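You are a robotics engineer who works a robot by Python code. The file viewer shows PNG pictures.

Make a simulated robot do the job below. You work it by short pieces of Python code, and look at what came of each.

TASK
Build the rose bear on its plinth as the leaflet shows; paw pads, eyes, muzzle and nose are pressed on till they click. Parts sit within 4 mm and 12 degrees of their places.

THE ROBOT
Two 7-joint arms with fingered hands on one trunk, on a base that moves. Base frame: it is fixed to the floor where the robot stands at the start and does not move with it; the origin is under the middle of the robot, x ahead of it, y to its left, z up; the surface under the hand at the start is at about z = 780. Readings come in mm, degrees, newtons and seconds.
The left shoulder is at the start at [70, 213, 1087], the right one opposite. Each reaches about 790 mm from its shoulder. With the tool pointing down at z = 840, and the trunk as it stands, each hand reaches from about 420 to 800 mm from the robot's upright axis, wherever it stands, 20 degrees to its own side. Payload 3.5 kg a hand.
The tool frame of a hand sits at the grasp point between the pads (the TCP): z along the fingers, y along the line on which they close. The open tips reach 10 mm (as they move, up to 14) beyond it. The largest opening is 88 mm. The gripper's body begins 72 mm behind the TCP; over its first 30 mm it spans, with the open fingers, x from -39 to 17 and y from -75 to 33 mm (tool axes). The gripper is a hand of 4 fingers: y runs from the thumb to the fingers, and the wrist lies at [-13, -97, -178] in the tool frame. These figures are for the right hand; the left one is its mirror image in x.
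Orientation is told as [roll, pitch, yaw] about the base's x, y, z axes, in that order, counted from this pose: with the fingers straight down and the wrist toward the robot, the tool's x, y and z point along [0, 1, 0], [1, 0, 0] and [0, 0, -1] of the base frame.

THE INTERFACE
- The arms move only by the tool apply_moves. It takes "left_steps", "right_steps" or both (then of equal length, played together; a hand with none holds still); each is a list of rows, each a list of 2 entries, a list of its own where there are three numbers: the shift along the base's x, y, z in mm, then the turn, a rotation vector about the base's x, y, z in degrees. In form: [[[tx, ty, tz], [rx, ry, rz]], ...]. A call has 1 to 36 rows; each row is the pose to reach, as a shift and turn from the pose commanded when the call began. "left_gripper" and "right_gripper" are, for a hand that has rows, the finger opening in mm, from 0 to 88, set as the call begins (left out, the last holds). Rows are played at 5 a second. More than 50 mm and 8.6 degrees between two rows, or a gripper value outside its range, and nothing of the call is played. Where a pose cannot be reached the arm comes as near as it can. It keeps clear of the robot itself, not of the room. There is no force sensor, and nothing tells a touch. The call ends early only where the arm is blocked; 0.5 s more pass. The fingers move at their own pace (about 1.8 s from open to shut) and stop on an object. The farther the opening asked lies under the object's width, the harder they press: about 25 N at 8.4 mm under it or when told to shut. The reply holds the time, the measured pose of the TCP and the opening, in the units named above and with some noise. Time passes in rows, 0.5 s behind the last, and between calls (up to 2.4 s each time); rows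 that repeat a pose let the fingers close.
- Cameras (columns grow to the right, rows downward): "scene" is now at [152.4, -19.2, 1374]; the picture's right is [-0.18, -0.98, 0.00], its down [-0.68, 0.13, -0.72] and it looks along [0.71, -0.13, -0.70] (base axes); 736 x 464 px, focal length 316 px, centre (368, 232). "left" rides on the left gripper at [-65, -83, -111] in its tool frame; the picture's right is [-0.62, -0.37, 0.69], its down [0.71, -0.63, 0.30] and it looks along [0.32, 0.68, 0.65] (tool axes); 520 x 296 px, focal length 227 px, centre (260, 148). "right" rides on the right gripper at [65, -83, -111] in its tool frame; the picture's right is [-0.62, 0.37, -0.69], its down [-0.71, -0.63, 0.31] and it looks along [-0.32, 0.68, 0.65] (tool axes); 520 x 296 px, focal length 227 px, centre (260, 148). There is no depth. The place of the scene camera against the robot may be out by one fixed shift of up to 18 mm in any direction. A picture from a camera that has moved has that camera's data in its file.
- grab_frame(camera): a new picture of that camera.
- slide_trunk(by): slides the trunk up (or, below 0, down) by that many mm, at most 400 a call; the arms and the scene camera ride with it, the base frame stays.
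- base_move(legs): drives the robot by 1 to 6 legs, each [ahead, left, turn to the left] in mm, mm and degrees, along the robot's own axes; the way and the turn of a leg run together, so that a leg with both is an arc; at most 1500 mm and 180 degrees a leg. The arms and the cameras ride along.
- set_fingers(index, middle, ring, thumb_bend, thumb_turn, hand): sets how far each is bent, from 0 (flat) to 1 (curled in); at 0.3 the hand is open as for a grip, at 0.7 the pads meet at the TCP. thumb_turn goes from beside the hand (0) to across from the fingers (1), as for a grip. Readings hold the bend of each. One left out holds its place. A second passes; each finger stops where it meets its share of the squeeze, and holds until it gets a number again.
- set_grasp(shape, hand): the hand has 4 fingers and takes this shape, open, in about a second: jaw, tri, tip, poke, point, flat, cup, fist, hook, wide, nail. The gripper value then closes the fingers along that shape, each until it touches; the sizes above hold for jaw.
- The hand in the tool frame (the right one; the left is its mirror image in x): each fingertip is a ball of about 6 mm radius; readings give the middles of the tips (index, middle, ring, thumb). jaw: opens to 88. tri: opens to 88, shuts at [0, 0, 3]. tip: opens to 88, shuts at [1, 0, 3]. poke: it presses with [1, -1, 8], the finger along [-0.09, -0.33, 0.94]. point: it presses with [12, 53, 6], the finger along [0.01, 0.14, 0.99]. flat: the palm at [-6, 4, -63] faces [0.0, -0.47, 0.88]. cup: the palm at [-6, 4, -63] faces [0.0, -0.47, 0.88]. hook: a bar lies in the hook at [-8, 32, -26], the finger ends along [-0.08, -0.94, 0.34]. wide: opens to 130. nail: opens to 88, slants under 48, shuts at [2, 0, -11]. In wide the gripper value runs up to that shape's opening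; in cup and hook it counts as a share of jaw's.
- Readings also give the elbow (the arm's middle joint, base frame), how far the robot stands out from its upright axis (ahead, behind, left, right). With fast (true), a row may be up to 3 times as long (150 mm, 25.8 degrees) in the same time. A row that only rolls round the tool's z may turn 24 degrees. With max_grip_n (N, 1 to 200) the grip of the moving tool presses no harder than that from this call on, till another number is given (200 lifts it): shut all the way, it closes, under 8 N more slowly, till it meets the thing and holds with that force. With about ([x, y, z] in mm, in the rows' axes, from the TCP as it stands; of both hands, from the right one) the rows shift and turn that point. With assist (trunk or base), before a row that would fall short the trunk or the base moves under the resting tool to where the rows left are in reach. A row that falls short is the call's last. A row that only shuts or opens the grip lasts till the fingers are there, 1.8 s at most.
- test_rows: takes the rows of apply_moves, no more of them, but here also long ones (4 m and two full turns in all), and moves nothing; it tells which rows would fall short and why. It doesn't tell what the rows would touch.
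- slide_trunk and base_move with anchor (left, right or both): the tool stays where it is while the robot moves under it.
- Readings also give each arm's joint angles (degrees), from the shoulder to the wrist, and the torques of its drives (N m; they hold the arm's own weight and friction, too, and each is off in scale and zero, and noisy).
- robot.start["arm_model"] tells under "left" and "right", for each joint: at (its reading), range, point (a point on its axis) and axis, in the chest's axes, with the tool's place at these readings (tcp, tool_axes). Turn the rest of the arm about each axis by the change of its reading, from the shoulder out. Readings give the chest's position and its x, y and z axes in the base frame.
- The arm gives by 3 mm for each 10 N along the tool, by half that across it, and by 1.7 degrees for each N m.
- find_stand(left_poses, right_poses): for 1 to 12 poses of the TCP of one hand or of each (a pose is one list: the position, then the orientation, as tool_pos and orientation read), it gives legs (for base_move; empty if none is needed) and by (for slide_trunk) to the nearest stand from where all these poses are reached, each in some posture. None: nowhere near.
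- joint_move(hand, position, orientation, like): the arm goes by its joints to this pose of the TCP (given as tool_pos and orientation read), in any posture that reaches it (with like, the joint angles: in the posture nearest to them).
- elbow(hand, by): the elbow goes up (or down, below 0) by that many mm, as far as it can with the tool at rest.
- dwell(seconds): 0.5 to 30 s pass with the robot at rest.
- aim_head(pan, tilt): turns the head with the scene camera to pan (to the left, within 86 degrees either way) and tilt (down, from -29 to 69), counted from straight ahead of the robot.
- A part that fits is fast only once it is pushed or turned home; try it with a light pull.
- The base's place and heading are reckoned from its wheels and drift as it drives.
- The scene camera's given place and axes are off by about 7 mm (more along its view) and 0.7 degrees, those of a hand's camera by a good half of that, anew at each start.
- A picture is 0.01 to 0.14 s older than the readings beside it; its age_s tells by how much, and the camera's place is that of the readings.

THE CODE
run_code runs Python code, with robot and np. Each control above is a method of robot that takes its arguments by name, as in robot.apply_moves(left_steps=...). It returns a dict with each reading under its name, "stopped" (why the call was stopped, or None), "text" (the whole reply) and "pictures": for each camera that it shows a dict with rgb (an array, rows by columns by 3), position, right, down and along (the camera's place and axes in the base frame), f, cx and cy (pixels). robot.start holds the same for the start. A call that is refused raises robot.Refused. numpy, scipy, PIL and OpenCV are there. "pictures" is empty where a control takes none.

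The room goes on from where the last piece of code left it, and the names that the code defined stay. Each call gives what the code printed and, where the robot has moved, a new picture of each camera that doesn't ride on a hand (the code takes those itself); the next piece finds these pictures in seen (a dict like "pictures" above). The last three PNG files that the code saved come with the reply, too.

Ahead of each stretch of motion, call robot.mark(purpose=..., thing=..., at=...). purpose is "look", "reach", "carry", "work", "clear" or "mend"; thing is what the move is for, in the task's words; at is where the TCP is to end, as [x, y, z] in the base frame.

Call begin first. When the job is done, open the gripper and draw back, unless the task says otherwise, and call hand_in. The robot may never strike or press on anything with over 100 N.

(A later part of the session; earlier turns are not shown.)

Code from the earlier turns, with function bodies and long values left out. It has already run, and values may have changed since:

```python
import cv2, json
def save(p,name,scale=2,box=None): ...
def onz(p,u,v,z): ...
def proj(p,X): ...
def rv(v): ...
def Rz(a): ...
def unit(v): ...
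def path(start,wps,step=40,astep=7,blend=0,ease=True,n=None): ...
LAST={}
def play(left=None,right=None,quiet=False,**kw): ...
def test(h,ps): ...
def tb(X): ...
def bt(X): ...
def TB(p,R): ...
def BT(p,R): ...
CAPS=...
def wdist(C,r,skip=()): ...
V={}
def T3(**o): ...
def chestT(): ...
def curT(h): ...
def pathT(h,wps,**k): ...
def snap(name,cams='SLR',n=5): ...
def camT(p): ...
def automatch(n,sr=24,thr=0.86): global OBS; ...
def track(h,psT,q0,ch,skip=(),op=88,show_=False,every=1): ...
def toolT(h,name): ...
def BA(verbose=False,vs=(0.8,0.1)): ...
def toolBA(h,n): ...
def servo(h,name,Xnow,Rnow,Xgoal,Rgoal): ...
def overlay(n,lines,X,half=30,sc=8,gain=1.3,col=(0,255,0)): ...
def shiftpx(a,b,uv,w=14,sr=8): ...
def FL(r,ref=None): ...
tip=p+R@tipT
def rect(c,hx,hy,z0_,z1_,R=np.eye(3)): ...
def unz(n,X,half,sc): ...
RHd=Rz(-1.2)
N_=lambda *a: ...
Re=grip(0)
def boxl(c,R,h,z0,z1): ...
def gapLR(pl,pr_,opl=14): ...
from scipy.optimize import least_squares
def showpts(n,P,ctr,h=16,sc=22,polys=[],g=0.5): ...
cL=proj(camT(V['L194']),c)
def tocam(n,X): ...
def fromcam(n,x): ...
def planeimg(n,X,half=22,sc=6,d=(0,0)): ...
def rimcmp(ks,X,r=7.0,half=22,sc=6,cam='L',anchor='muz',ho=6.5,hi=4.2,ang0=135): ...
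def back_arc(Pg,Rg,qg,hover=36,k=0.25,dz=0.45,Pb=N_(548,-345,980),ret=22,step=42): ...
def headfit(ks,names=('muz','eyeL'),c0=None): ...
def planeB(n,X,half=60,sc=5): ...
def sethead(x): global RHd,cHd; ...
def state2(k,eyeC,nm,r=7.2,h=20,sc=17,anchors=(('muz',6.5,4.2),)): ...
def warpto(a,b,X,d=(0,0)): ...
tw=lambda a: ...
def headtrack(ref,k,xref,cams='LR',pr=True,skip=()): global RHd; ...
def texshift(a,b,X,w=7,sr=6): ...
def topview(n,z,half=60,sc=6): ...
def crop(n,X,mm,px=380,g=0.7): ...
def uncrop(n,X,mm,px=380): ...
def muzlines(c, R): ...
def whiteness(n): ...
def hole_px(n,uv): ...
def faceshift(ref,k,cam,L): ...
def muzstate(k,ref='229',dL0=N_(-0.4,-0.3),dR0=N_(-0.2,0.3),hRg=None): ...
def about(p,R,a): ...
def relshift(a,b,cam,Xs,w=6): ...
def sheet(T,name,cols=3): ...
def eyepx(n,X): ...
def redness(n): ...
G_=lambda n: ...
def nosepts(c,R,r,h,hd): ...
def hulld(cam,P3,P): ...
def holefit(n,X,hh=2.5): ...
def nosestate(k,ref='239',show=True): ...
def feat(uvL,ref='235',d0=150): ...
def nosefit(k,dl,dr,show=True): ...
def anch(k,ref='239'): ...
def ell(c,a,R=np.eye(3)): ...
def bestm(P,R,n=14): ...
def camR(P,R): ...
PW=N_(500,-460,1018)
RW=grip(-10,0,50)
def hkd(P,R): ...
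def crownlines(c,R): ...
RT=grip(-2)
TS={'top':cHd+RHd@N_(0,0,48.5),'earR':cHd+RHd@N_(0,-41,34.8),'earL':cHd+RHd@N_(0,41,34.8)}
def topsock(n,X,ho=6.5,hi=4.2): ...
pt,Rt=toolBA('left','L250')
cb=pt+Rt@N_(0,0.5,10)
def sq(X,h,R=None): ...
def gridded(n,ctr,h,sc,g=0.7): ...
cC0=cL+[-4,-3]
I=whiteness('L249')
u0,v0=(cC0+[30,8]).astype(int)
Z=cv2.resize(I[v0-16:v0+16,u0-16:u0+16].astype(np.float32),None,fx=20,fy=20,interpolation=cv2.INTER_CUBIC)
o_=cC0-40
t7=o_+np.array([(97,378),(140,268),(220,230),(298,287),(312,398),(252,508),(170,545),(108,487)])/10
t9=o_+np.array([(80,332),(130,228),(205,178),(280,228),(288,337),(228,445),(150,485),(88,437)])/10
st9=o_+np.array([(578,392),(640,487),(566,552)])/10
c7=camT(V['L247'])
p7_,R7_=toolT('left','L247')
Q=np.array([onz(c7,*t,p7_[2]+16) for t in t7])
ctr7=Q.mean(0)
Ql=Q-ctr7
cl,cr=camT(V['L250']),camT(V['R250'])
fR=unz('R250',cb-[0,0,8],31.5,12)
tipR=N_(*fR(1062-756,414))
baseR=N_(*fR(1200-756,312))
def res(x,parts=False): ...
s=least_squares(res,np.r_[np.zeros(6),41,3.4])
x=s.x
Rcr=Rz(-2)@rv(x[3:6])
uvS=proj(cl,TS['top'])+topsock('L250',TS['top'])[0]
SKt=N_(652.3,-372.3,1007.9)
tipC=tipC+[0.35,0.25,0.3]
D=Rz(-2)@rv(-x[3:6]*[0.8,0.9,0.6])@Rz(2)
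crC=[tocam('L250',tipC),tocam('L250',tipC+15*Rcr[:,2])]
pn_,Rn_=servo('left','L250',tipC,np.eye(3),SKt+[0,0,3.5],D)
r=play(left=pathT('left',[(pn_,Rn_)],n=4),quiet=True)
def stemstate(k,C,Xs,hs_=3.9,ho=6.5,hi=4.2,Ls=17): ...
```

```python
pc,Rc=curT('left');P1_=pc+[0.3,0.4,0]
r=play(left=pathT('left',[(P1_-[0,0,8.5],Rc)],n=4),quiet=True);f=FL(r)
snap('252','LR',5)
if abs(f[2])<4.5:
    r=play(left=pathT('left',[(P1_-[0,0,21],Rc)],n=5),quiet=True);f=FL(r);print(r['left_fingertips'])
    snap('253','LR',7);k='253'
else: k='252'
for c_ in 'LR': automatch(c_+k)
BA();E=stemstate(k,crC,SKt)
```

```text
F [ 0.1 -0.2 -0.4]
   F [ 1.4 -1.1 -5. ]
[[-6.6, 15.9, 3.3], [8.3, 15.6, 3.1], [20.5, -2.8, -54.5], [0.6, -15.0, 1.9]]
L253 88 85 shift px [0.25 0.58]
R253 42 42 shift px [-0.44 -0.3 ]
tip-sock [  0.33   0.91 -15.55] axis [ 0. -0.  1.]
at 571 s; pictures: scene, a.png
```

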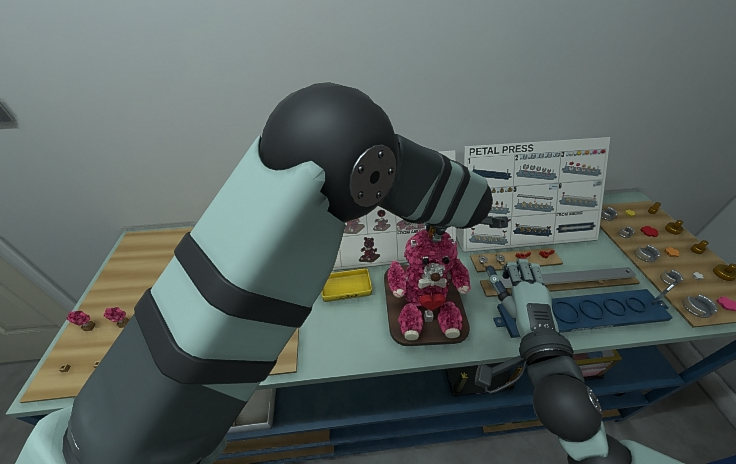

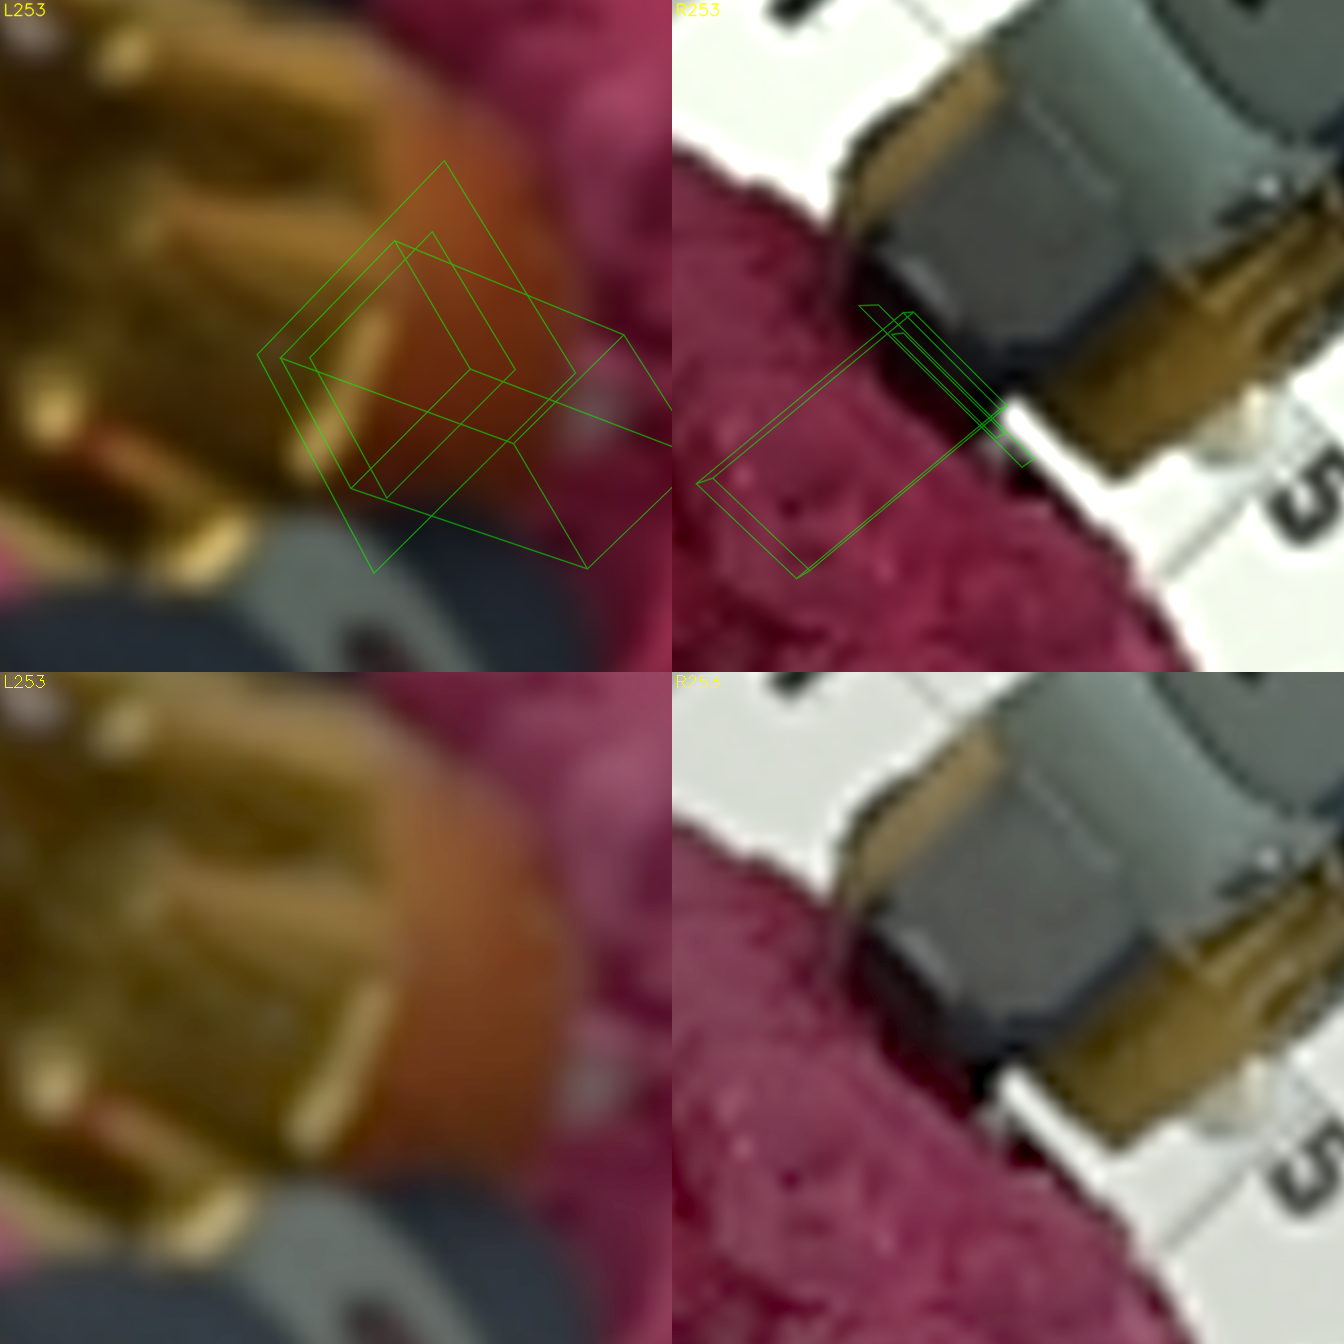

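```python
CAPS['crownOn']=(N_(652,-372,1015),N_(652,-372,1026),12)
pc,Rc=curT('left');robot.mark(purpose='clear',thing='crown',at=tb(pc+[0,0,45]).round().tolist())
Ga_=N_(647.8,361.5,838)
p1=path((pc,Rc),[(pc+[0,0,2.5],Rc)],n=1)
p2=path(p1[-1],[(pc+[0,0,42],Rc)],n=3,ease=False)
p3=path(p2[-1],[((N_(658,-310,1078)),RT),(N_(672,-100,1030),Re),(N_(660,250,925),Re),(Ga_+[0,0,45],Re)],step=44,blend=1.2)
p4=path(p3[-1],[(Ga_,Re)],n=4)
ps=[TB(*q) for q in p1+p2+p3+p4];t=test('left',ps);print(len(ps),t.split('\n')[0])
q,m=track('left',[BT(*p) for p in ps],LAST['left_joint angles'],chestT(),op=44,show_=True,every=2);print(m)
```

```text
27 every row is in reach
0 [ 650. -371. 1017.] [130.  -6.  27.  83.  44. -10.  23.] 0.0 [('head', -3), ('crownOn', 6)] [('crownOn', 137)] 124
2 [ 650. -371. 1044.] [129.  -0.  37.  81.  54.  -8.  15.] 0.0 [('crownOn', 11), ('head', 22)] [('crownOn', 159)] 137
4 [ 653. -348. 1061.] [133.   3.  37.  84.  54.  -9.  14.] 0.0 [('crownOn', 28), ('head', 41)] [('crownOn', 177)] 137
6 [ 661. -265. 1065.] [139.  15.  33.  97.  54.  -6.  11.] 0.0 [('head', 84), ('crownOn', 93)] [('crownOn', 204)] 158
8 [ 666. -181. 1048.] [145.  28.  27. 109.  52.   1.   6.] 0.0 [('head', 145), ('armL', 166)] [('crownOn', 238)] 189
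10 [ 670.  -98. 1028.] [151.  44.  20. 115.  53.   9.  -4.] 0.0 [('leaflet', 185), ('tray', 206)] [('head', 284)] 231
12 [ 669.  -14. 1004.] [153.  73.  29. 116.  69.  20. -25.] 0.0 [('leaflet', 187), ('tray', 203)] [('front', 336)] 262
14 [666.  68. 979.] [148.  99.  47. 112.  80.  28. -49.] 0.0 [('crown', 174), ('table', 182)] [('front', 306)] 264
16 [663. 151. 955.] [130. 110.  67. 105.  72.  25. -70.] 0.0 [('crown', 136), ('table', 158)] [('muz', 279)] 252
18 [660. 234. 929.] [109. 114.  77.  94.  57.  13. -85.] 0.0 [('ear2', 118), ('table', 132)] [('ear2', 238)] 247
20 [653. 315. 900.] [ 88. 113.  78.  79.  40.  -4. -90.] 0.0 [('ear2', 49), ('ear1', 98)] [('ear2', 193)] 249
22 [648. 362. 883.] [ 68. 109.  78.  68.  22. -18. -83.] 0.0 [('ear2', 25), ('ear1', 51)] [('ear2', 177)] 253
24 [648. 362. 857.] [ 50. 105.  78.  67.   5. -19. -70.] 0.0 [('ear2', 5), ('ear1', 39)] [('ear2', 153)] 258
26 [648. 362. 838.] [ 51. 102.  73.  65.   0. -19. -68.] 0.0 [('ear2', -1), ('ear1', 36)] [('ear2', 136)] 260
[ -0.   4.  -3. 136. 124.]
at 571 s; pictures: scene
```

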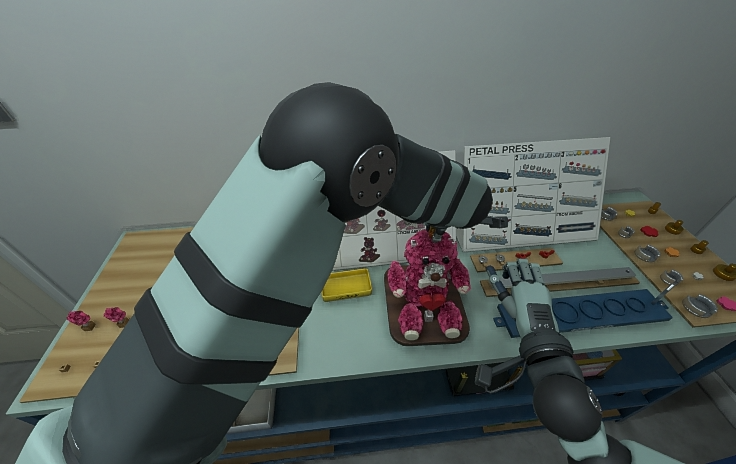

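```python
r=play(left=[TB(pc+[0,0,1.5],Rc)]*2,quiet=True,left_gripper=36)
robot.mark(purpose='reach',thing='ear',at=tb(Ga_).round().tolist())
r=play(left=ps[1:],left_gripper=46)
snap('254','SLR',9)
pt,Rt=toolT('left','L254');print(pt,r['left_fingertips'])
c0=N_(pt[0]-1.3,pt[1],pt[2]-3)
lines=ell(c0,(13,21,21))+rect(c0*[1,1,0],8,8,c0[2]-45.5,c0[2]-26.5)+rect(c0*[1,1,0],4,4,c0[2]-26.5,c0[2]-18)
sheet([overlay('L254',lines,c0-[0,0,8],half=60,sc=8,gain=1.6)],'a.png',cols=1)
save(V['R254'],'b.png',scale=2)
```

```text
left pos [682.8 281.4 837.2] rpy [-0.1, 0.0, -6.7] err [-1.19 -1.15 -0.8 ] [-0.1   0.01  0.13] open 45.0 
  q [147.3, 76.0, -62.7, 62.4, -34.7, -10.8, -35.5] elb [434.1, 174.5, 1221.3] tq [2.05, -15.26, -0.26, -4.07, -0.5, 0.36, 0.08]
  t 578.8 chest [40.5, -157.0, 1187.2] base [39.6, -160.2, -37.8]
[648.07 360.8  837.51] [[-8.2, 29.0, 3.7], [7.2, 28.6, 4.0], [20.5, -5.6, -45.9], [0.2, -28.2, 1.7]]
at 579 s; pictures: scene, a.png, b.png
```

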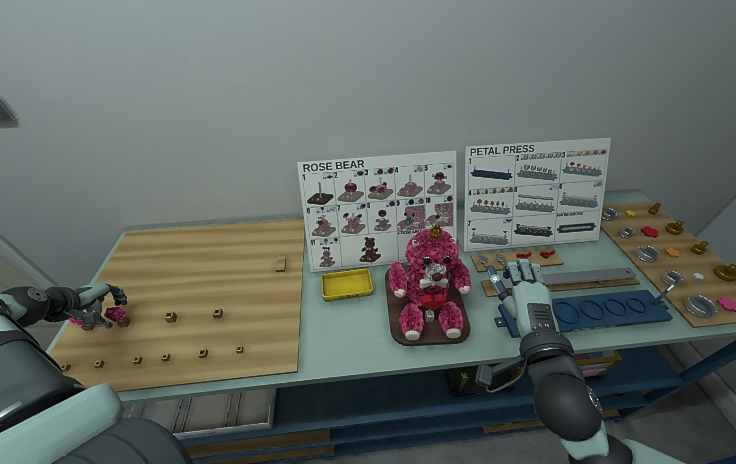

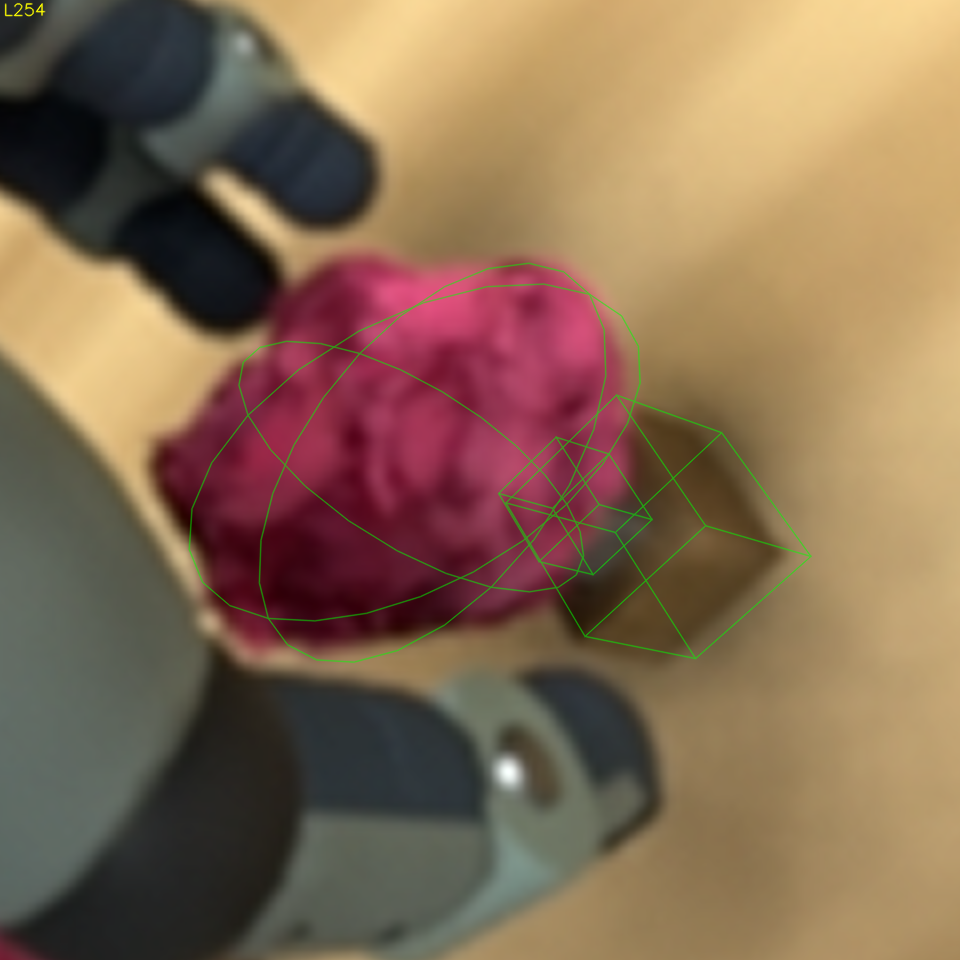

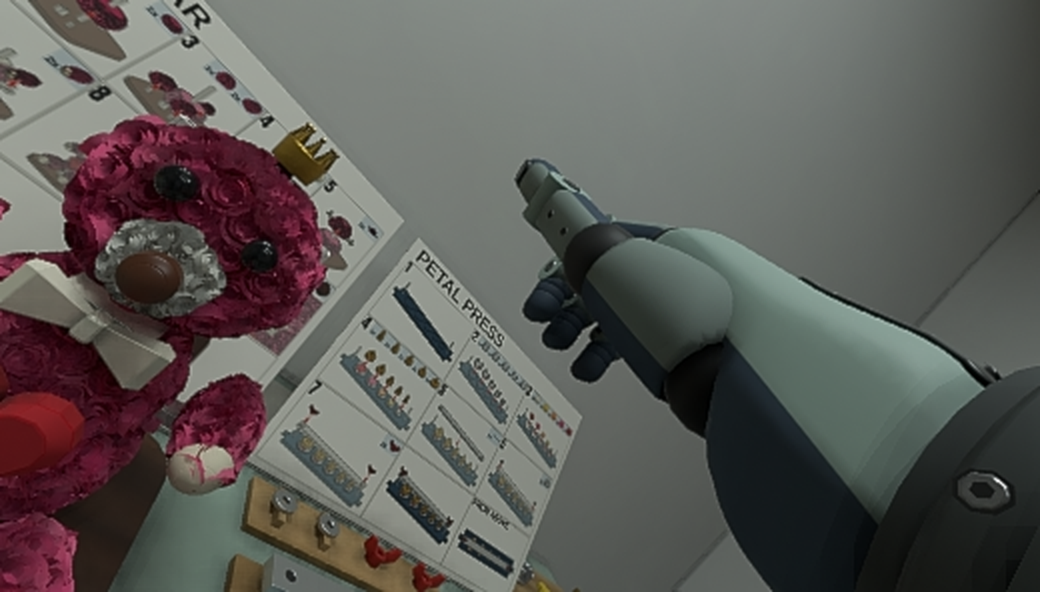

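```python
Ga_=curT('left')[0]+[1.3,1.2,0]
r=play(left=pathT('left',[(Ga_,Re)],n=1)*4,left_gripper=0,max_grip_n=10,quiet=True)
print(r['left_fingertips'],r['time_s'])
snap('255','L',7)
robot.mark(purpose='carry',thing='ear',at=tb(N_(651,-413,1056)).round().tolist())
r=play(left=pathT('left',[(Ga_+[-0.3,0,36],Re)],n=5),quiet=True)
print(r['left_fingertips'],r['time_s'])
snap('256','SL',11)
sheet([showpts(n,[],cL+[8,2],54,5,g=0.7) for n in['L254','L255','L256']],'a.png',cols=3)
sheet([showpts(n,[],proj(camT(V[n]),SKt+[0,0,6]),22,14,g=0.7) for n in['R253','R254']],'b.png',cols=2)
```

```text
[[-8.4, 16.4, 3.7], [7.6, 15.4, 3.0], [20.5, -5.6, -45.9], [0.4, -18.5, 1.8]] 580.1
[[-7.2, 14.3, 2.9], [7.4, 13.0, 3.4], [21.6, -6.4, -53.2], [0.4, -16.4, 1.9]] 581.6
at 582 s; pictures: scene, a.png, b.png
```

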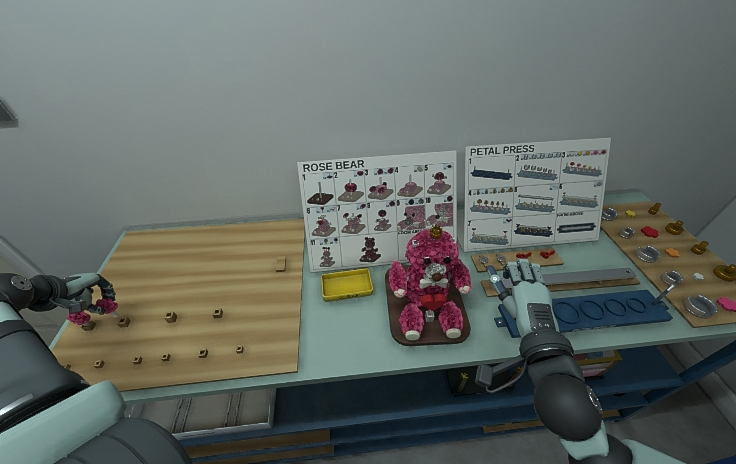

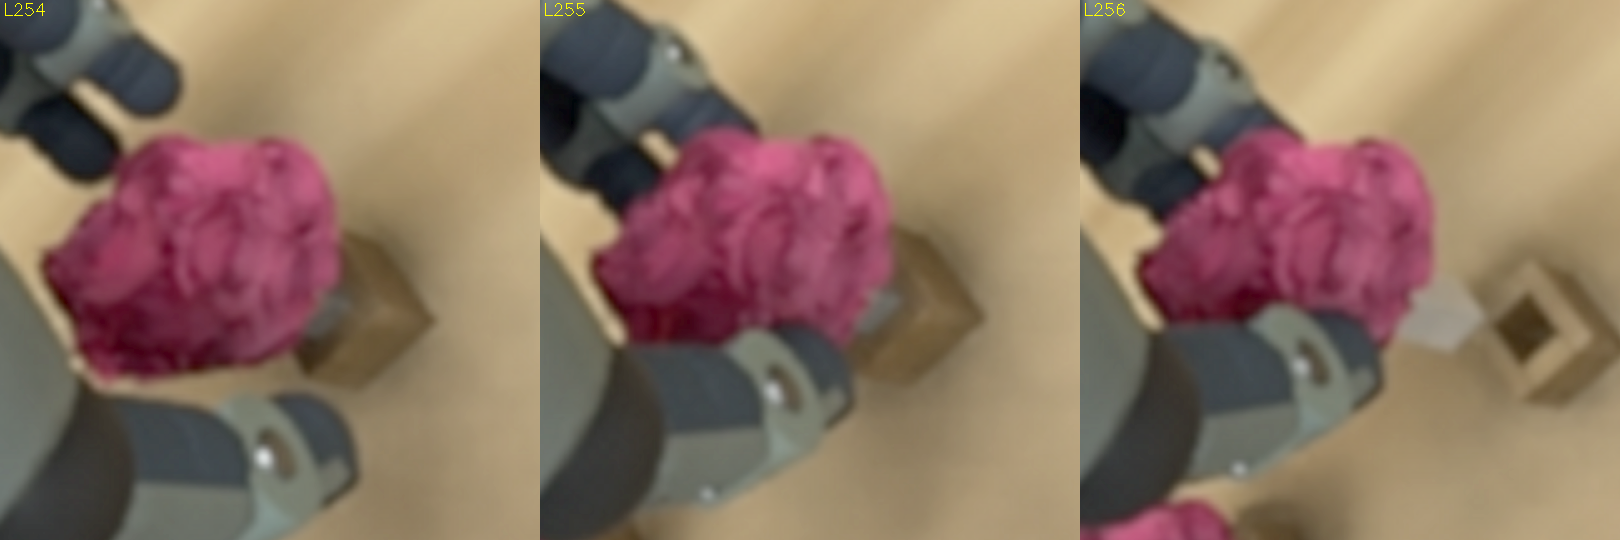

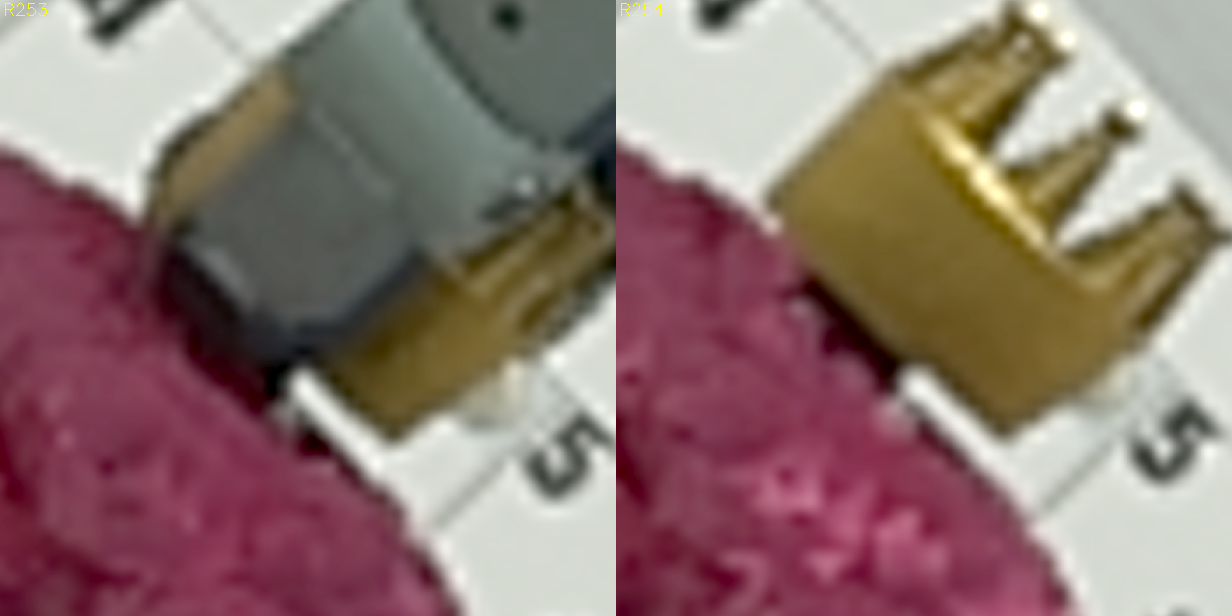

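```python
CAPS['ear2']=(N_(646.5,361.5,790),N_(646.5,361.5,800),11)
SKe=SKt+Rz(-2)@N_(0,-41,-13.7);print(SKe)
Pi=N_(SKe[0]+0.8,SKe[1],1055)
ps=pathT('left',[((660,250,935),Re),((672,-100,1045),Re),((662,-310,1102),RT),((Pi[0],Pi[1]+3,1100),RT),(Pi,RT)],step=42,blend=0.8)
t=test('left',ps);print(len(ps),t.split('\n')[0])
q,m=track('left',[BT(*p) for p in ps],LAST['left_joint angles'],chestT(),op=22,show_=True,every=2);print(m,min(gapLR(BT(*p),(PW,RW),24) for p in ps))
def heldgap(ps,S):
    out=[]
    P=[BT(*p) for p in ps];P=[(a[0]*(1-f)+b[0]*f,a[1]) for a,b in zip(P[:-1],P[1:]) for f in(0,0.33,0.66)]+[P[-1]]
    for p,R in P:
        D=wdist(p+S[:,:3]@R.T,S[:,3],skip=('head','ear2','ear1'));k=min(D,key=D.get);out.append((round(D[k]),k,p.round()))
    return sorted(out,key=lambda a:a[0])[:3]
ES=np.array([[0,0,3,21],[0,0,30,6],[0,0,41,6]],float);print(heldgap(ps,ES))
```

```text
[ 650.87 -413.28  994.2 ]
22 every row is in reach
0 [651. 343. 885.] [139.  64. -68.  71. -45.  -4. -25.] 0.0 [('ear1', 64), ('ear2', 66)] [('ear1', 191)] 263
2 [658. 270. 923.] [134.  46. -69.  89. -49.   5. -21.] 0.0 [('ear2', 125), ('table', 126)] [('front', 249)] 250
4 [662. 192. 953.] [135.  31. -67. 104. -45.   9. -18.] 0.0 [('crown', 142), ('table', 156)] [('front', 279)] 230
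6 [665. 113. 978.] [136.  17. -61. 114. -40.  11. -10.] 0.0 [('crown', 161), ('table', 181)] [('muz', 303)] 191
8 [ 667.   34. 1003.] [142.   6. -50. 119. -28.  10.  -0.] 0.0 [('crown', 205), ('table', 206)] [('front', 330)] 143
10 [ 670.  -45. 1028.] [153.   7. -27. 120.  -3.   4.   7.] 0.0 [('leaflet', 193), ('tray', 214)] [('head', 324)] 120
12 [ 670. -124. 1051.] [155.   8.  -8. 115.  15.  -3.  14.] 0.0 [('head', 198), ('leaflet', 200)] [('crownOn', 280)] 113
14 [ 667. -205. 1073.] [150.  13.  16. 106.  38.  -8.  13.] 0.0 [('head', 136), ('crownOn', 151)] [('crownOn', 241)] 135
16 [ 663. -285. 1094.] [141.  10.  33.  91.  54. -13.   9.] 0.0 [('crownOn', 88), ('head', 93)] [('crownOn', 220)] 140
18 [ 656. -365. 1099.] [134.  -3.  35.  73.  56. -21.   9.] 0.1 [('crownOn', 54), ('head', 74)] [('crownOn', 208)] 118
20 [ 652. -410. 1067.] [125.  -9.  37.  60.  59. -21.   7.] 0.0 [('crownOn', 27), ('head', 45)] [('crownOn', 180)] 127
21 [ 652. -413. 1055.] [123. -10.  37.  60.  59. -20.   8.] 0.0 [('crownOn', 19), ('head', 34)] [('crownOn', 170)] 130
[ -0.  13.  19. 170. 108.] 77.69006407522669
[(11, 'crownOn', array([ 655., -375., 1096.])), (11, 'crownOn', array([ 654., -386., 1092.])), (14, 'crownOn', array([ 653., -396., 1088.]))]
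at 582 s; pictures: scene
```

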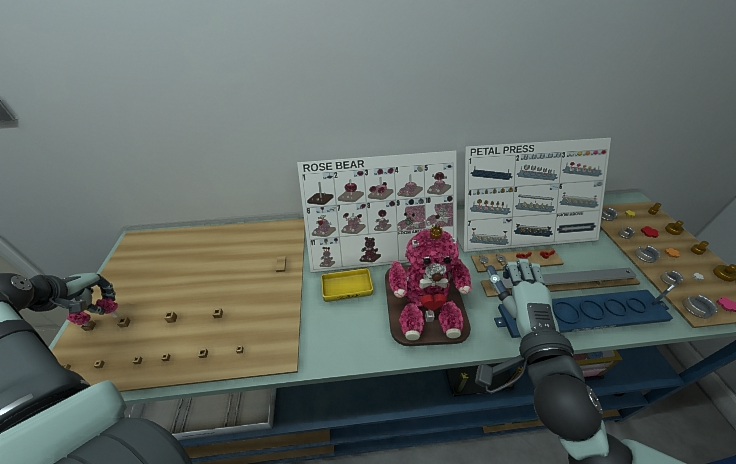

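```python
p1=path(curT('left'),[(N_(660,250,935),Re),(N_(672,-100,1050),Re),(N_(662,-320,1114),RT),(N_(Pi[0],Pi[1],1103),RT)],step=44,blend=1.0)
p2=path(p1[-1],[(Pi,RT)],n=4)
ps=[TB(*q) for q in p1+p2];t=test('left',ps);print(len(ps),t.split('\n')[0],heldgap(ps,ES));assert t.startswith('every')
r=play(left=ps);tqL0=np.array(r['left_joint torques']);print(r['left_fingertips'])
snap('257','SLR',11)
for n in ['S257','R257','L257']: automatch(n)
BA()
pt,Rt=toolBA('left','L257');print(pt,topsock('L257',SKe))
tip=pt+Rt@N_(0,-1,44.5)
lines=boxl(tip,-Rt,3.9,0,22)+sq(SKe,6.5)+sq(SKe,4.2)
sheet([overlay(c_+'257',lines,SKe+[0,0,18],half=28,sc=12,gain=g) for c_,g in(('L',1.7),('R',1.6))]+[showpts(c_+'257',[],proj(camT(V[c_+'257']),SKe+[0,0,18]),28,12,g=0.7) for c_ in 'LR'],'a.png',cols=2)
save(V['L257'],'b.png',scale=2)
```

```text
25 left hand would fall short: row 20 (row 20: the arm would meet the robot's body; short by 8.0 mm and 0.0 degrees; another posture of the arm reaches the last pose; with assist the robot looks for a place from which the rows are in reach) [(16, 'crownOn', array([ 652., -413., 1055.])), (17, 'crownOn', array([ 652., -413., 1057.])), (18, 'crownOn', array([ 652., -413., 1059.]))]
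Traceback (most recent call last):
  File "code408", line 3, in <module>
    ps=[TB(*q) for q in p1+p2];t=test('left',ps);print(len(ps),t.split('\n')[0],heldgap(ps,ES));assert t.startswith('every')
                                                                                                       ~~~~~~~~~~~~^^^^^^^^^
AssertionError
at 582 s; pictures: scene
```

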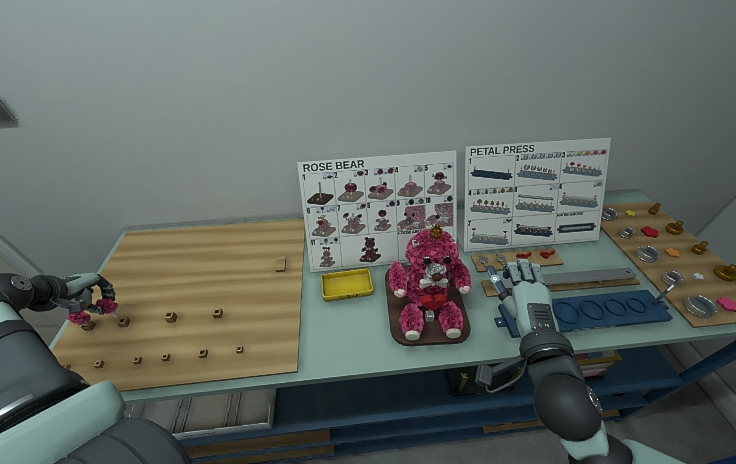

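```python
import inspect
print(curT('left'))
print(curT('right'))
print(Pi,RT,ES if 'ES' in globals() else None)
print(CAPS.keys() if isinstance(CAPS,dict) else CAPS)
```

```text
(array([648.8, 362.7, 874. ]), array([[-0.,  1.,  0.],
       [ 1., -0.,  0.],
       [ 0.,  0., -1.]]))
(array([ 500.14, -460.08, 1018.  ]), array([[ 0.17,  0.63,  0.75],
       [ 0.98, -0.11, -0.13],
       [ 0.  ,  0.77, -0.64]]))
[ 651.67 -413.28 1055.  ] [[ 0.03  1.    0.  ]
 [ 1.   -0.03  0.  ]
 [ 0.    0.   -1.  ]] [[ 0.  0.  3. 21.]
 [ 0.  0. 30.  6.]
 [ 0.  0. 41.  6.]]
dict_keys(['post', 'bluepost', 'chest', 'heart', 'ear1', 'ear2', 'crown', 'muz', 'front', 'belly', 'tail', 'legL', 'legR', 'padL', 'padR', 'brk', 'collar', 'bowtie', 'armL', 'armR', 'head', 'eyeR', 'eyeL', 'muzzle', 'nose', 'crownOn'])
at 582 s; pictures: none, as the robot has not moved
```

```python
print(CAPS['crownOn']); print(CAPS['head'])
cands={
 'A':[((660,250,935),Re),((660,-100,1040),Re),((625,-290,1082),RT),((622,-372,1085),RT),((Pi[0]-6,Pi[1],1080),RT),(Pi,RT)],
 'B':[((660,250,935),Re),((672,-100,1045),Re),((662,-310,1102),RT),((Pi[0],Pi[1]+3,1100),RT),(Pi,RT)],
 'C':[((660,250,935),Re),((675,-100,1045),Re),((682,-290,1090),RT),((684,-372,1092),RT),((Pi[0]+8,Pi[1],1085),RT),(Pi,RT)],
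 'D':[((660,250,935),Re),((675,-100,1045),Re),((672,-300,1102),RT),((672,-380,1104),RT),((Pi[0]+3,Pi[1]-2,1090),RT),(Pi,RT)],
}
PS={}
for k,w in cands.items():
    ps=pathT('left',w,step=42,blend=0.8)
    PS[k]=ps
    print(k,len(ps))
    try:
        print(test('left',ps))
    except Exception as e: print('ERR',e)
    try: print(heldgap(ps,ES))
    except Exception as e: print('ERR',e)
```

```text
(array([ 652., -372., 1015.]), array([ 652., -372., 1026.]), 12)
([655, -372, 961], [655, -372, 962], 54)
A 22
every row is in reach
left fingertips at the last pose, as now bent (base frame): [[608.0, -497.0, 1052.0], [609.0, -483.0, 1052.0], [593.0, -466.0, 1108.0], [580.0, -486.0, 1053.0]]
[(6, 'crownOn', array([ 633., -378., 1079.])), (8, 'crownOn', array([ 636., -390., 1077.])), (9, 'crownOn', array([ 630., -367., 1081.]))]
B 22
every row is in reach
left fingertips at the last pose, as now bent (base frame): [[608.0, -497.0, 1052.0], [609.0, -483.0, 1052.0], [593.0, -466.0, 1108.0], [580.0, -486.0, 1053.0]]
[(11, 'crownOn', array([ 655., -375., 1096.])), (11, 'crownOn', array([ 654., -386., 1092.])), (14, 'crownOn', array([ 653., -396., 1088.]))]
C 22
every row is in reach
left fingertips at the last pose, as now bent (base frame): [[608.0, -497.0, 1052.0], [609.0, -483.0, 1052.0], [593.0, -466.0, 1108.0], [580.0, -486.0, 1053.0]]
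[(10, 'crownOn', array([ 672., -382., 1084.])), (12, 'crownOn', array([ 668., -393., 1081.])), (12, 'crownOn', array([ 664., -398., 1076.]))]
D 22
every row is in reach
left fingertips at the last pose, as now bent (base frame): [[608.0, -497.0, 1052.0], [609.0, -483.0, 1052.0], [593.0, -466.0, 1108.0], [580.0, -486.0, 1053.0]]
[(13, 'crownOn', array([ 664., -386., 1092.])), (15, 'crownOn', array([ 666., -376., 1096.])), (15, 'crownOn', array([ 659., -401., 1081.]))]
at 582 s; pictures: scene
```

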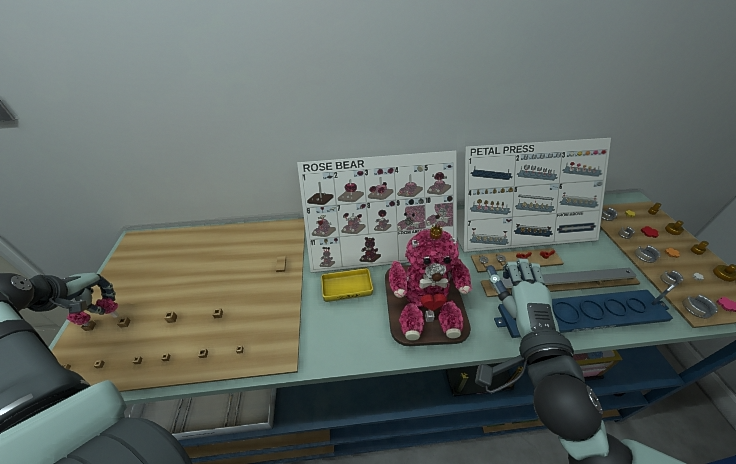

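```python
w=[((660,250,935),Re),((675,-100,1050),Re),((674,-300,1104),RT),((674,-385,1106),RT),((Pi[0]+3,Pi[1]-4,1096),RT),(Pi,RT)]
ps=pathT('left',w,step=42,blend=0.8)
for p,R in ps: print(p.round(0))
print(test('left',ps)); print(heldgap(ps,ES))
print(LAST.keys() if isinstance(LAST,dict) else type(LAST))
```

```text
[685. 264. 884.]
[684. 229. 903.]
[683. 193. 922.]
[681. 157. 938.]
[679. 119. 952.]
[676.  82. 964.]
[673.  44. 977.]
[670.   6. 989.]
[ 667.  -32. 1002.]
[ 664.  -70. 1014.]
[ 662. -108. 1027.]
[ 658. -146. 1039.]
[ 655. -184. 1051.]
[ 651. -223. 1062.]
[ 646. -261. 1072.]
[ 641. -300. 1083.]
[ 636. -338. 1093.]
[ 631. -377. 1101.]
[ 626. -416. 1104.]
[ 618. -452. 1102.]
[ 606. -478. 1088.]
[ 598. -486. 1066.]
[ 596. -487. 1055.]
every row is in reach
left fingertips at the last pose, as now bent (base frame): [[608.0, -497.0, 1052.0], [609.0, -483.0, 1052.0], [593.0, -466.0, 1108.0], [580.0, -486.0, 1053.0]]
[(16, 'crownOn', array([ 652., -413., 1055.])), (17, 'crownOn', array([ 652., -413., 1059.])), (18, 'crownOn', array([ 666., -385., 1097.]))]
dict_keys(['stopped', 'text', 'time_s', 'left_tool_pos', 'left_orientation', 'left_opening', 'left_shape', 'left_bend', 'left_fingertips', 'left_joint angles', 'left_joint torques', 'left_elbow', 'right_tool_pos', 'right_orientation', 'right_opening', 'right_shape', 'right_bend', 'right_fingertips', 'right_joint angles', 'right_joint torques', 'right_elbow', "right joints allow a turn about the tool's z of", 'trunk travel left (down, up)', 'robot x, y, heading', 'stands out', 'chest position', 'chest axes', 'head pan, tilt', 'pictures', "left joints allow a turn about the tool's z of"])
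at 582 s; pictures: scene
```

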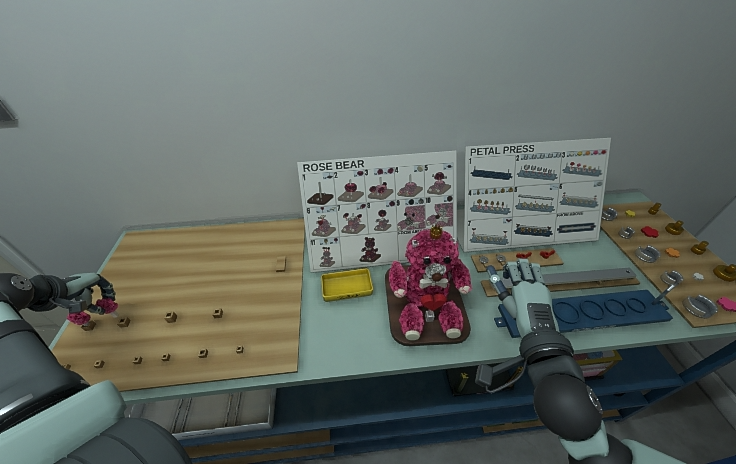

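```python
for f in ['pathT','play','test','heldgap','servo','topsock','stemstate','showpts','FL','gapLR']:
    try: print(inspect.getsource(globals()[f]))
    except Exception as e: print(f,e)
psT=[(bt(p),BT(R)) for p,R in ps]
print(track('left',psT,LAST['left_joint angles'],chestT(),op=40,show_=True,every=3))
```

```text
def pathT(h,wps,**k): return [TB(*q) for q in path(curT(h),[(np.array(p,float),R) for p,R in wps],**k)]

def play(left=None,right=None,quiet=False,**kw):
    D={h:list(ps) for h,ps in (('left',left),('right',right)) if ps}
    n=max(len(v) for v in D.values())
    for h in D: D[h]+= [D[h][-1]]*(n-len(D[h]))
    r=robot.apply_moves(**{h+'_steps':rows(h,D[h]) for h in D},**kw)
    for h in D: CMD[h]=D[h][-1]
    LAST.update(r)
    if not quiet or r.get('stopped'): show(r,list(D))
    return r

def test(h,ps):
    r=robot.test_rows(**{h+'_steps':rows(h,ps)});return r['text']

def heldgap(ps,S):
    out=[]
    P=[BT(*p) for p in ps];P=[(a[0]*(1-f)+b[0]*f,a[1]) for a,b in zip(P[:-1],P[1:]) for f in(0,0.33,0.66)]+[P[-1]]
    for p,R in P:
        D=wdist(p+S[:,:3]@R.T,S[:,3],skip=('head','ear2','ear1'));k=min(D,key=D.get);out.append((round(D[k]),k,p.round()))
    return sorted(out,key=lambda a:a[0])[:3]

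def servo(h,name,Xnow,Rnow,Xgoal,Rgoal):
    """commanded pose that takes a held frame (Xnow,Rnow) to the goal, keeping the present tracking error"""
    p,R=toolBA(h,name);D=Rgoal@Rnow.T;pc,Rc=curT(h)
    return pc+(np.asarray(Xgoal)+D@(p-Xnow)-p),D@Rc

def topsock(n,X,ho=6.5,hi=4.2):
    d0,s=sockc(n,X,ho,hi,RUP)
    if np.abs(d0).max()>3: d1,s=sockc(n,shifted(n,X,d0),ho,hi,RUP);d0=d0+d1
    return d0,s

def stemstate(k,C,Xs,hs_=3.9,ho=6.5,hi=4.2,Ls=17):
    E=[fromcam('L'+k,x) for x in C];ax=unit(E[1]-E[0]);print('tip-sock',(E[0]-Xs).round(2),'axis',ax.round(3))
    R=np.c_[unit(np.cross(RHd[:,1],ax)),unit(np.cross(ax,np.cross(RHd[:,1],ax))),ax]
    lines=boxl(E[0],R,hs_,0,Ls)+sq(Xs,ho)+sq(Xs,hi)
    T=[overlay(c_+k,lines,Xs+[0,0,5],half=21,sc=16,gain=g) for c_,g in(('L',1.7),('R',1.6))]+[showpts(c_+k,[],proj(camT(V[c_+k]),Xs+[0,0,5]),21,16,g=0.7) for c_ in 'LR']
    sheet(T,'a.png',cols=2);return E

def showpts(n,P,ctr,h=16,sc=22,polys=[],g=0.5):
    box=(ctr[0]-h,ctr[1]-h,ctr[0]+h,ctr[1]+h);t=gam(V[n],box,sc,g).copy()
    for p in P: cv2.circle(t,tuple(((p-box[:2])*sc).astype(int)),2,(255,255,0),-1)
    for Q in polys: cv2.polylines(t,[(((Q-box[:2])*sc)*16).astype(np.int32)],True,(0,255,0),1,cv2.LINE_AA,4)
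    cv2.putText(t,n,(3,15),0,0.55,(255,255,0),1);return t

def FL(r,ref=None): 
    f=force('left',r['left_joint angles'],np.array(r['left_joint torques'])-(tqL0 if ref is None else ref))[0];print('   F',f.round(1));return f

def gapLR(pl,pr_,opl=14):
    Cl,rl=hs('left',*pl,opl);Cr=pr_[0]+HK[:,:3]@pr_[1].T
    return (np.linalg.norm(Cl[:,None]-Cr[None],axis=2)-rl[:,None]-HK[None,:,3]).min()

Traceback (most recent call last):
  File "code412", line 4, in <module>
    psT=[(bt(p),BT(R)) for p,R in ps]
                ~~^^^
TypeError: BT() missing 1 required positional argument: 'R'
at 582 s; pictures: none, as the robot has not moved
```

```python
psT=[BT(*p) for p in ps]
print(track('left',psT,LAST['left_joint angles'],chestT(),op=40,show_=True,every=2))
print(gapLR(psT[-1],curT('right'),40))
```

```text
0 [651. 343. 884.] [139.  64. -68.  70. -45.  -4. -25.] 0.0 [('ear1', 66), ('ear2', 68)] [('ear1', 190)] 263
2 [658. 273. 922.] [134.  47. -69.  88. -49.   5. -21.] 0.0 [('ear2', 124), ('table', 125)] [('front', 248)] 251
4 [662. 199. 952.] [135.  33. -67. 103. -46.   9. -18.] 0.0 [('crown', 143), ('table', 155)] [('front', 278)] 231
6 [665. 123. 977.] [136.  19. -62. 113. -41.  11. -11.] 0.0 [('crown', 159), ('table', 180)] [('muz', 301)] 195
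8 [ 669.   47. 1002.] [142.   8. -51. 118. -29.   9.  -2.] 0.0 [('crown', 202), ('table', 205)] [('front', 328)] 150
10 [ 672.  -29. 1027.] [151.   4. -34. 119. -10.   4.   6.] 0.0 [('leaflet', 191), ('tray', 218)] [('head', 336)] 117
12 [ 674. -106. 1051.] [156.  10. -10. 116.  14.  -2.  11.] 0.0 [('leaflet', 193), ('head', 217)] [('head', 292)] 120
14 [ 675. -183. 1072.] [151.  16.  14. 107.  37.  -7.  11.] 0.0 [('head', 156), ('crownOn', 175)] [('crownOn', 252)] 142
16 [ 674. -260. 1093.] [142.  14.  31.  93.  53. -11.   7.] 0.0 [('head', 110), ('crownOn', 110)] [('crownOn', 226)] 148
18 [ 673. -339. 1104.] [135.   1.  34.  75.  55. -20.   7.] 0.1 [('crownOn', 64), ('head', 83)] [('crownOn', 211)] 127
20 [ 660. -403. 1088.] [127.  -9.  36.  59.  59. -24.   5.] 0.0 [('crownOn', 50), ('head', 67)] [('crownOn', 196)] 124
22 [ 652. -413. 1055.] [124. -10.  36.  60.  59. -20.   8.] 0.0 [('crownOn', 24), ('head', 36)] [('crownOn', 170)] 130
(array([123.53,  -9.9 ,  36.48,  59.96,  58.61, -20.16,   8.01]), array([ -0.,  13.,  24., 170., 115.]))
77.628300696651
at 582 s; pictures: none, as the robot has not moved
```

```python
robot.mark(purpose='carry',thing='ear',at=tb(Pi).round().tolist())
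r=play(left=ps)
snap('257','SLR')
print(automatch('L257'),automatch('R257'))
sheet([V['L257']['rgb'],V['R257']['rgb']],'a.png',cols=1) if False else None
from PIL import Image
Image.fromarray(np.vstack([cv2.resize(V[k]['rgb'],None,fx=2,fy=2,interpolation=cv2.INTER_CUBIC) for k in('L257','R257')]).astype(np.uint8)).save('a.png')
```

```text
left pos [ 595.3 -487.8 1055.9] rpy [-0.1, -0.2, -8.5] err [-0.41 -0.61  0.9 ] [-0.13 -0.18  0.33] open 16.6 
  q [131.1, -17.6, 16.9, 68.8, 36.1, -29.6, 26.5] elb [343.5, -249.3, 1351.6] tq [14.12, 4.51, -0.91, -5.46, 0.37, 0.43, 0.09]
  t 587.3 chest [39.6, -160.4, 1188.6] base [39.6, -160.2, -37.8]
L257 89 72 shift px [0.06 0.2 ]
R257 38 37 shift px [0.24 0.05]
None None
at 587 s; pictures: scene, a.png
```

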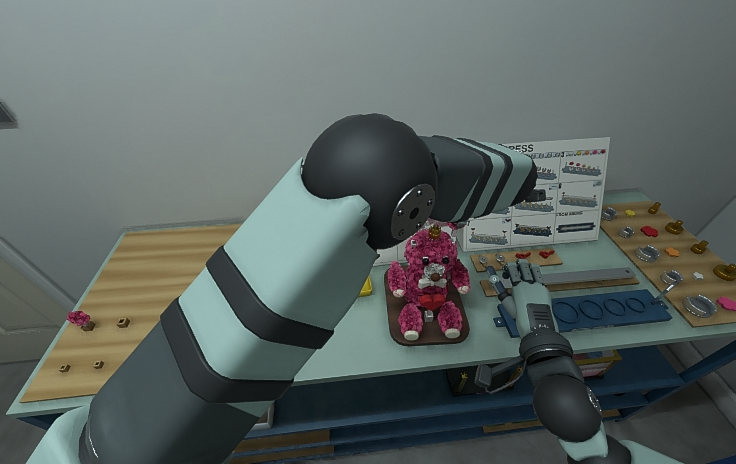

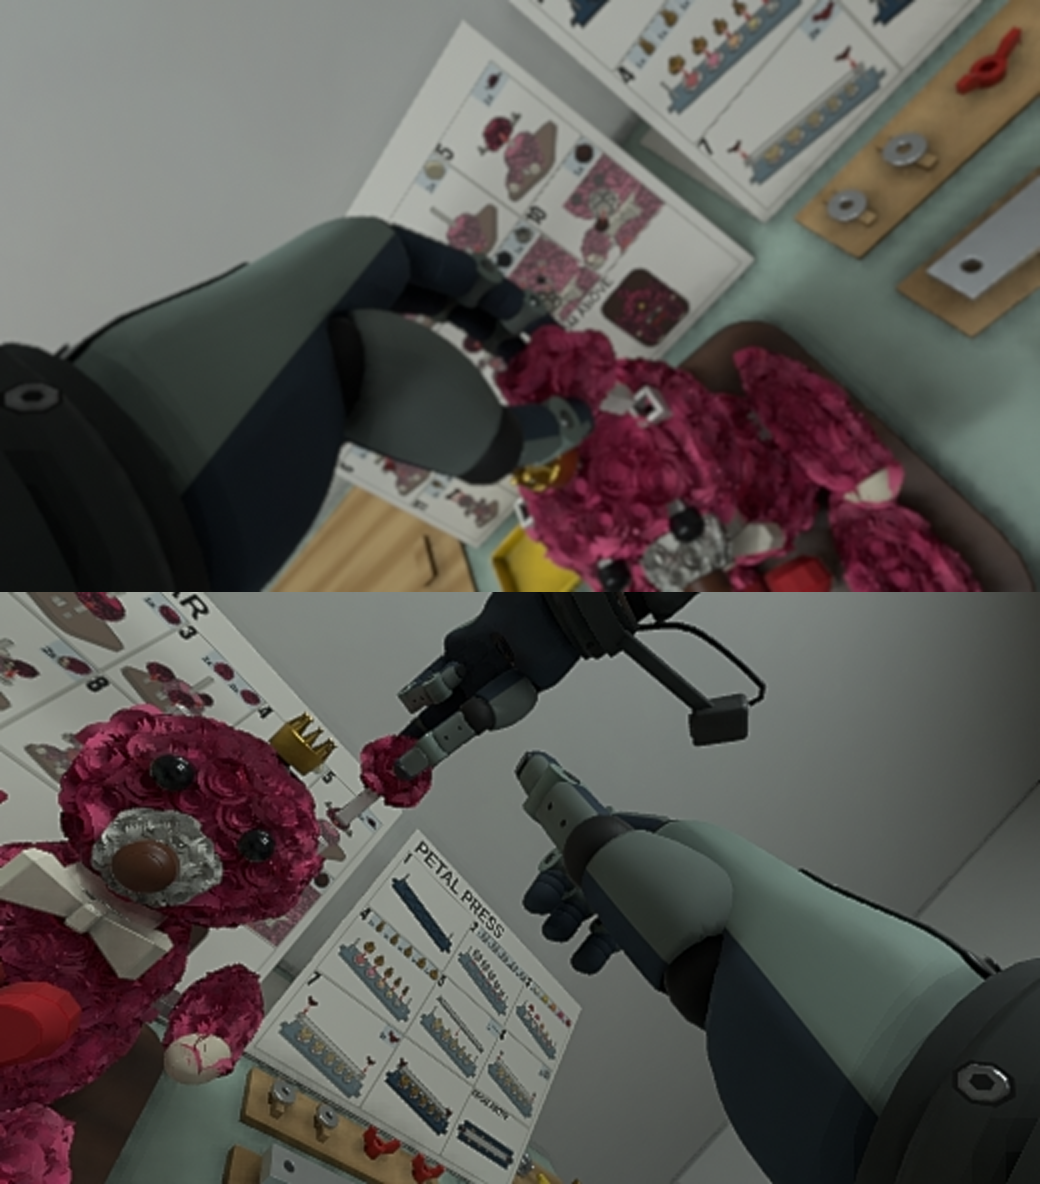

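```python
BA()
pL,RL=toolBA('left','L257')
print(pL,RL)
tip=pL+RL@[0,0,44.5]
C=[tocam('L257',tip),tocam('L257',tip+[0,0,15])]
d0,s=topsock('L257',SKe);print(d0,s)
E=stemstate('257',C,SKe)
k='257'
lines=boxl(tip,Rz(-2),3.9,0,24)+sq(SKe,6.5)+sq(SKe,4.2)
ctr=SKe+[0,0,14]
T=[overlay(c_+k,lines,ctr,half=25,sc=14,gain=g) for c_,g in(('L',1.7),('R',1.6))]+[showpts(c_+k,[],proj(camT(V[c_+k]),ctr),25,14,g=0.7) for c_ in 'LR']
sheet(T,'a.png',cols=2)
```

```text
[ 651.49 -414.57 1055.74] [[ 0.03  1.    0.  ]
 [ 1.   -0.03 -0.  ]
 [-0.    0.   -1.  ]]
[-0.6  1.4] 0.757
tip-sock [ 0.77 -1.39 17.04] axis [0. 0. 1.]
at 587 s; pictures: a.png
```

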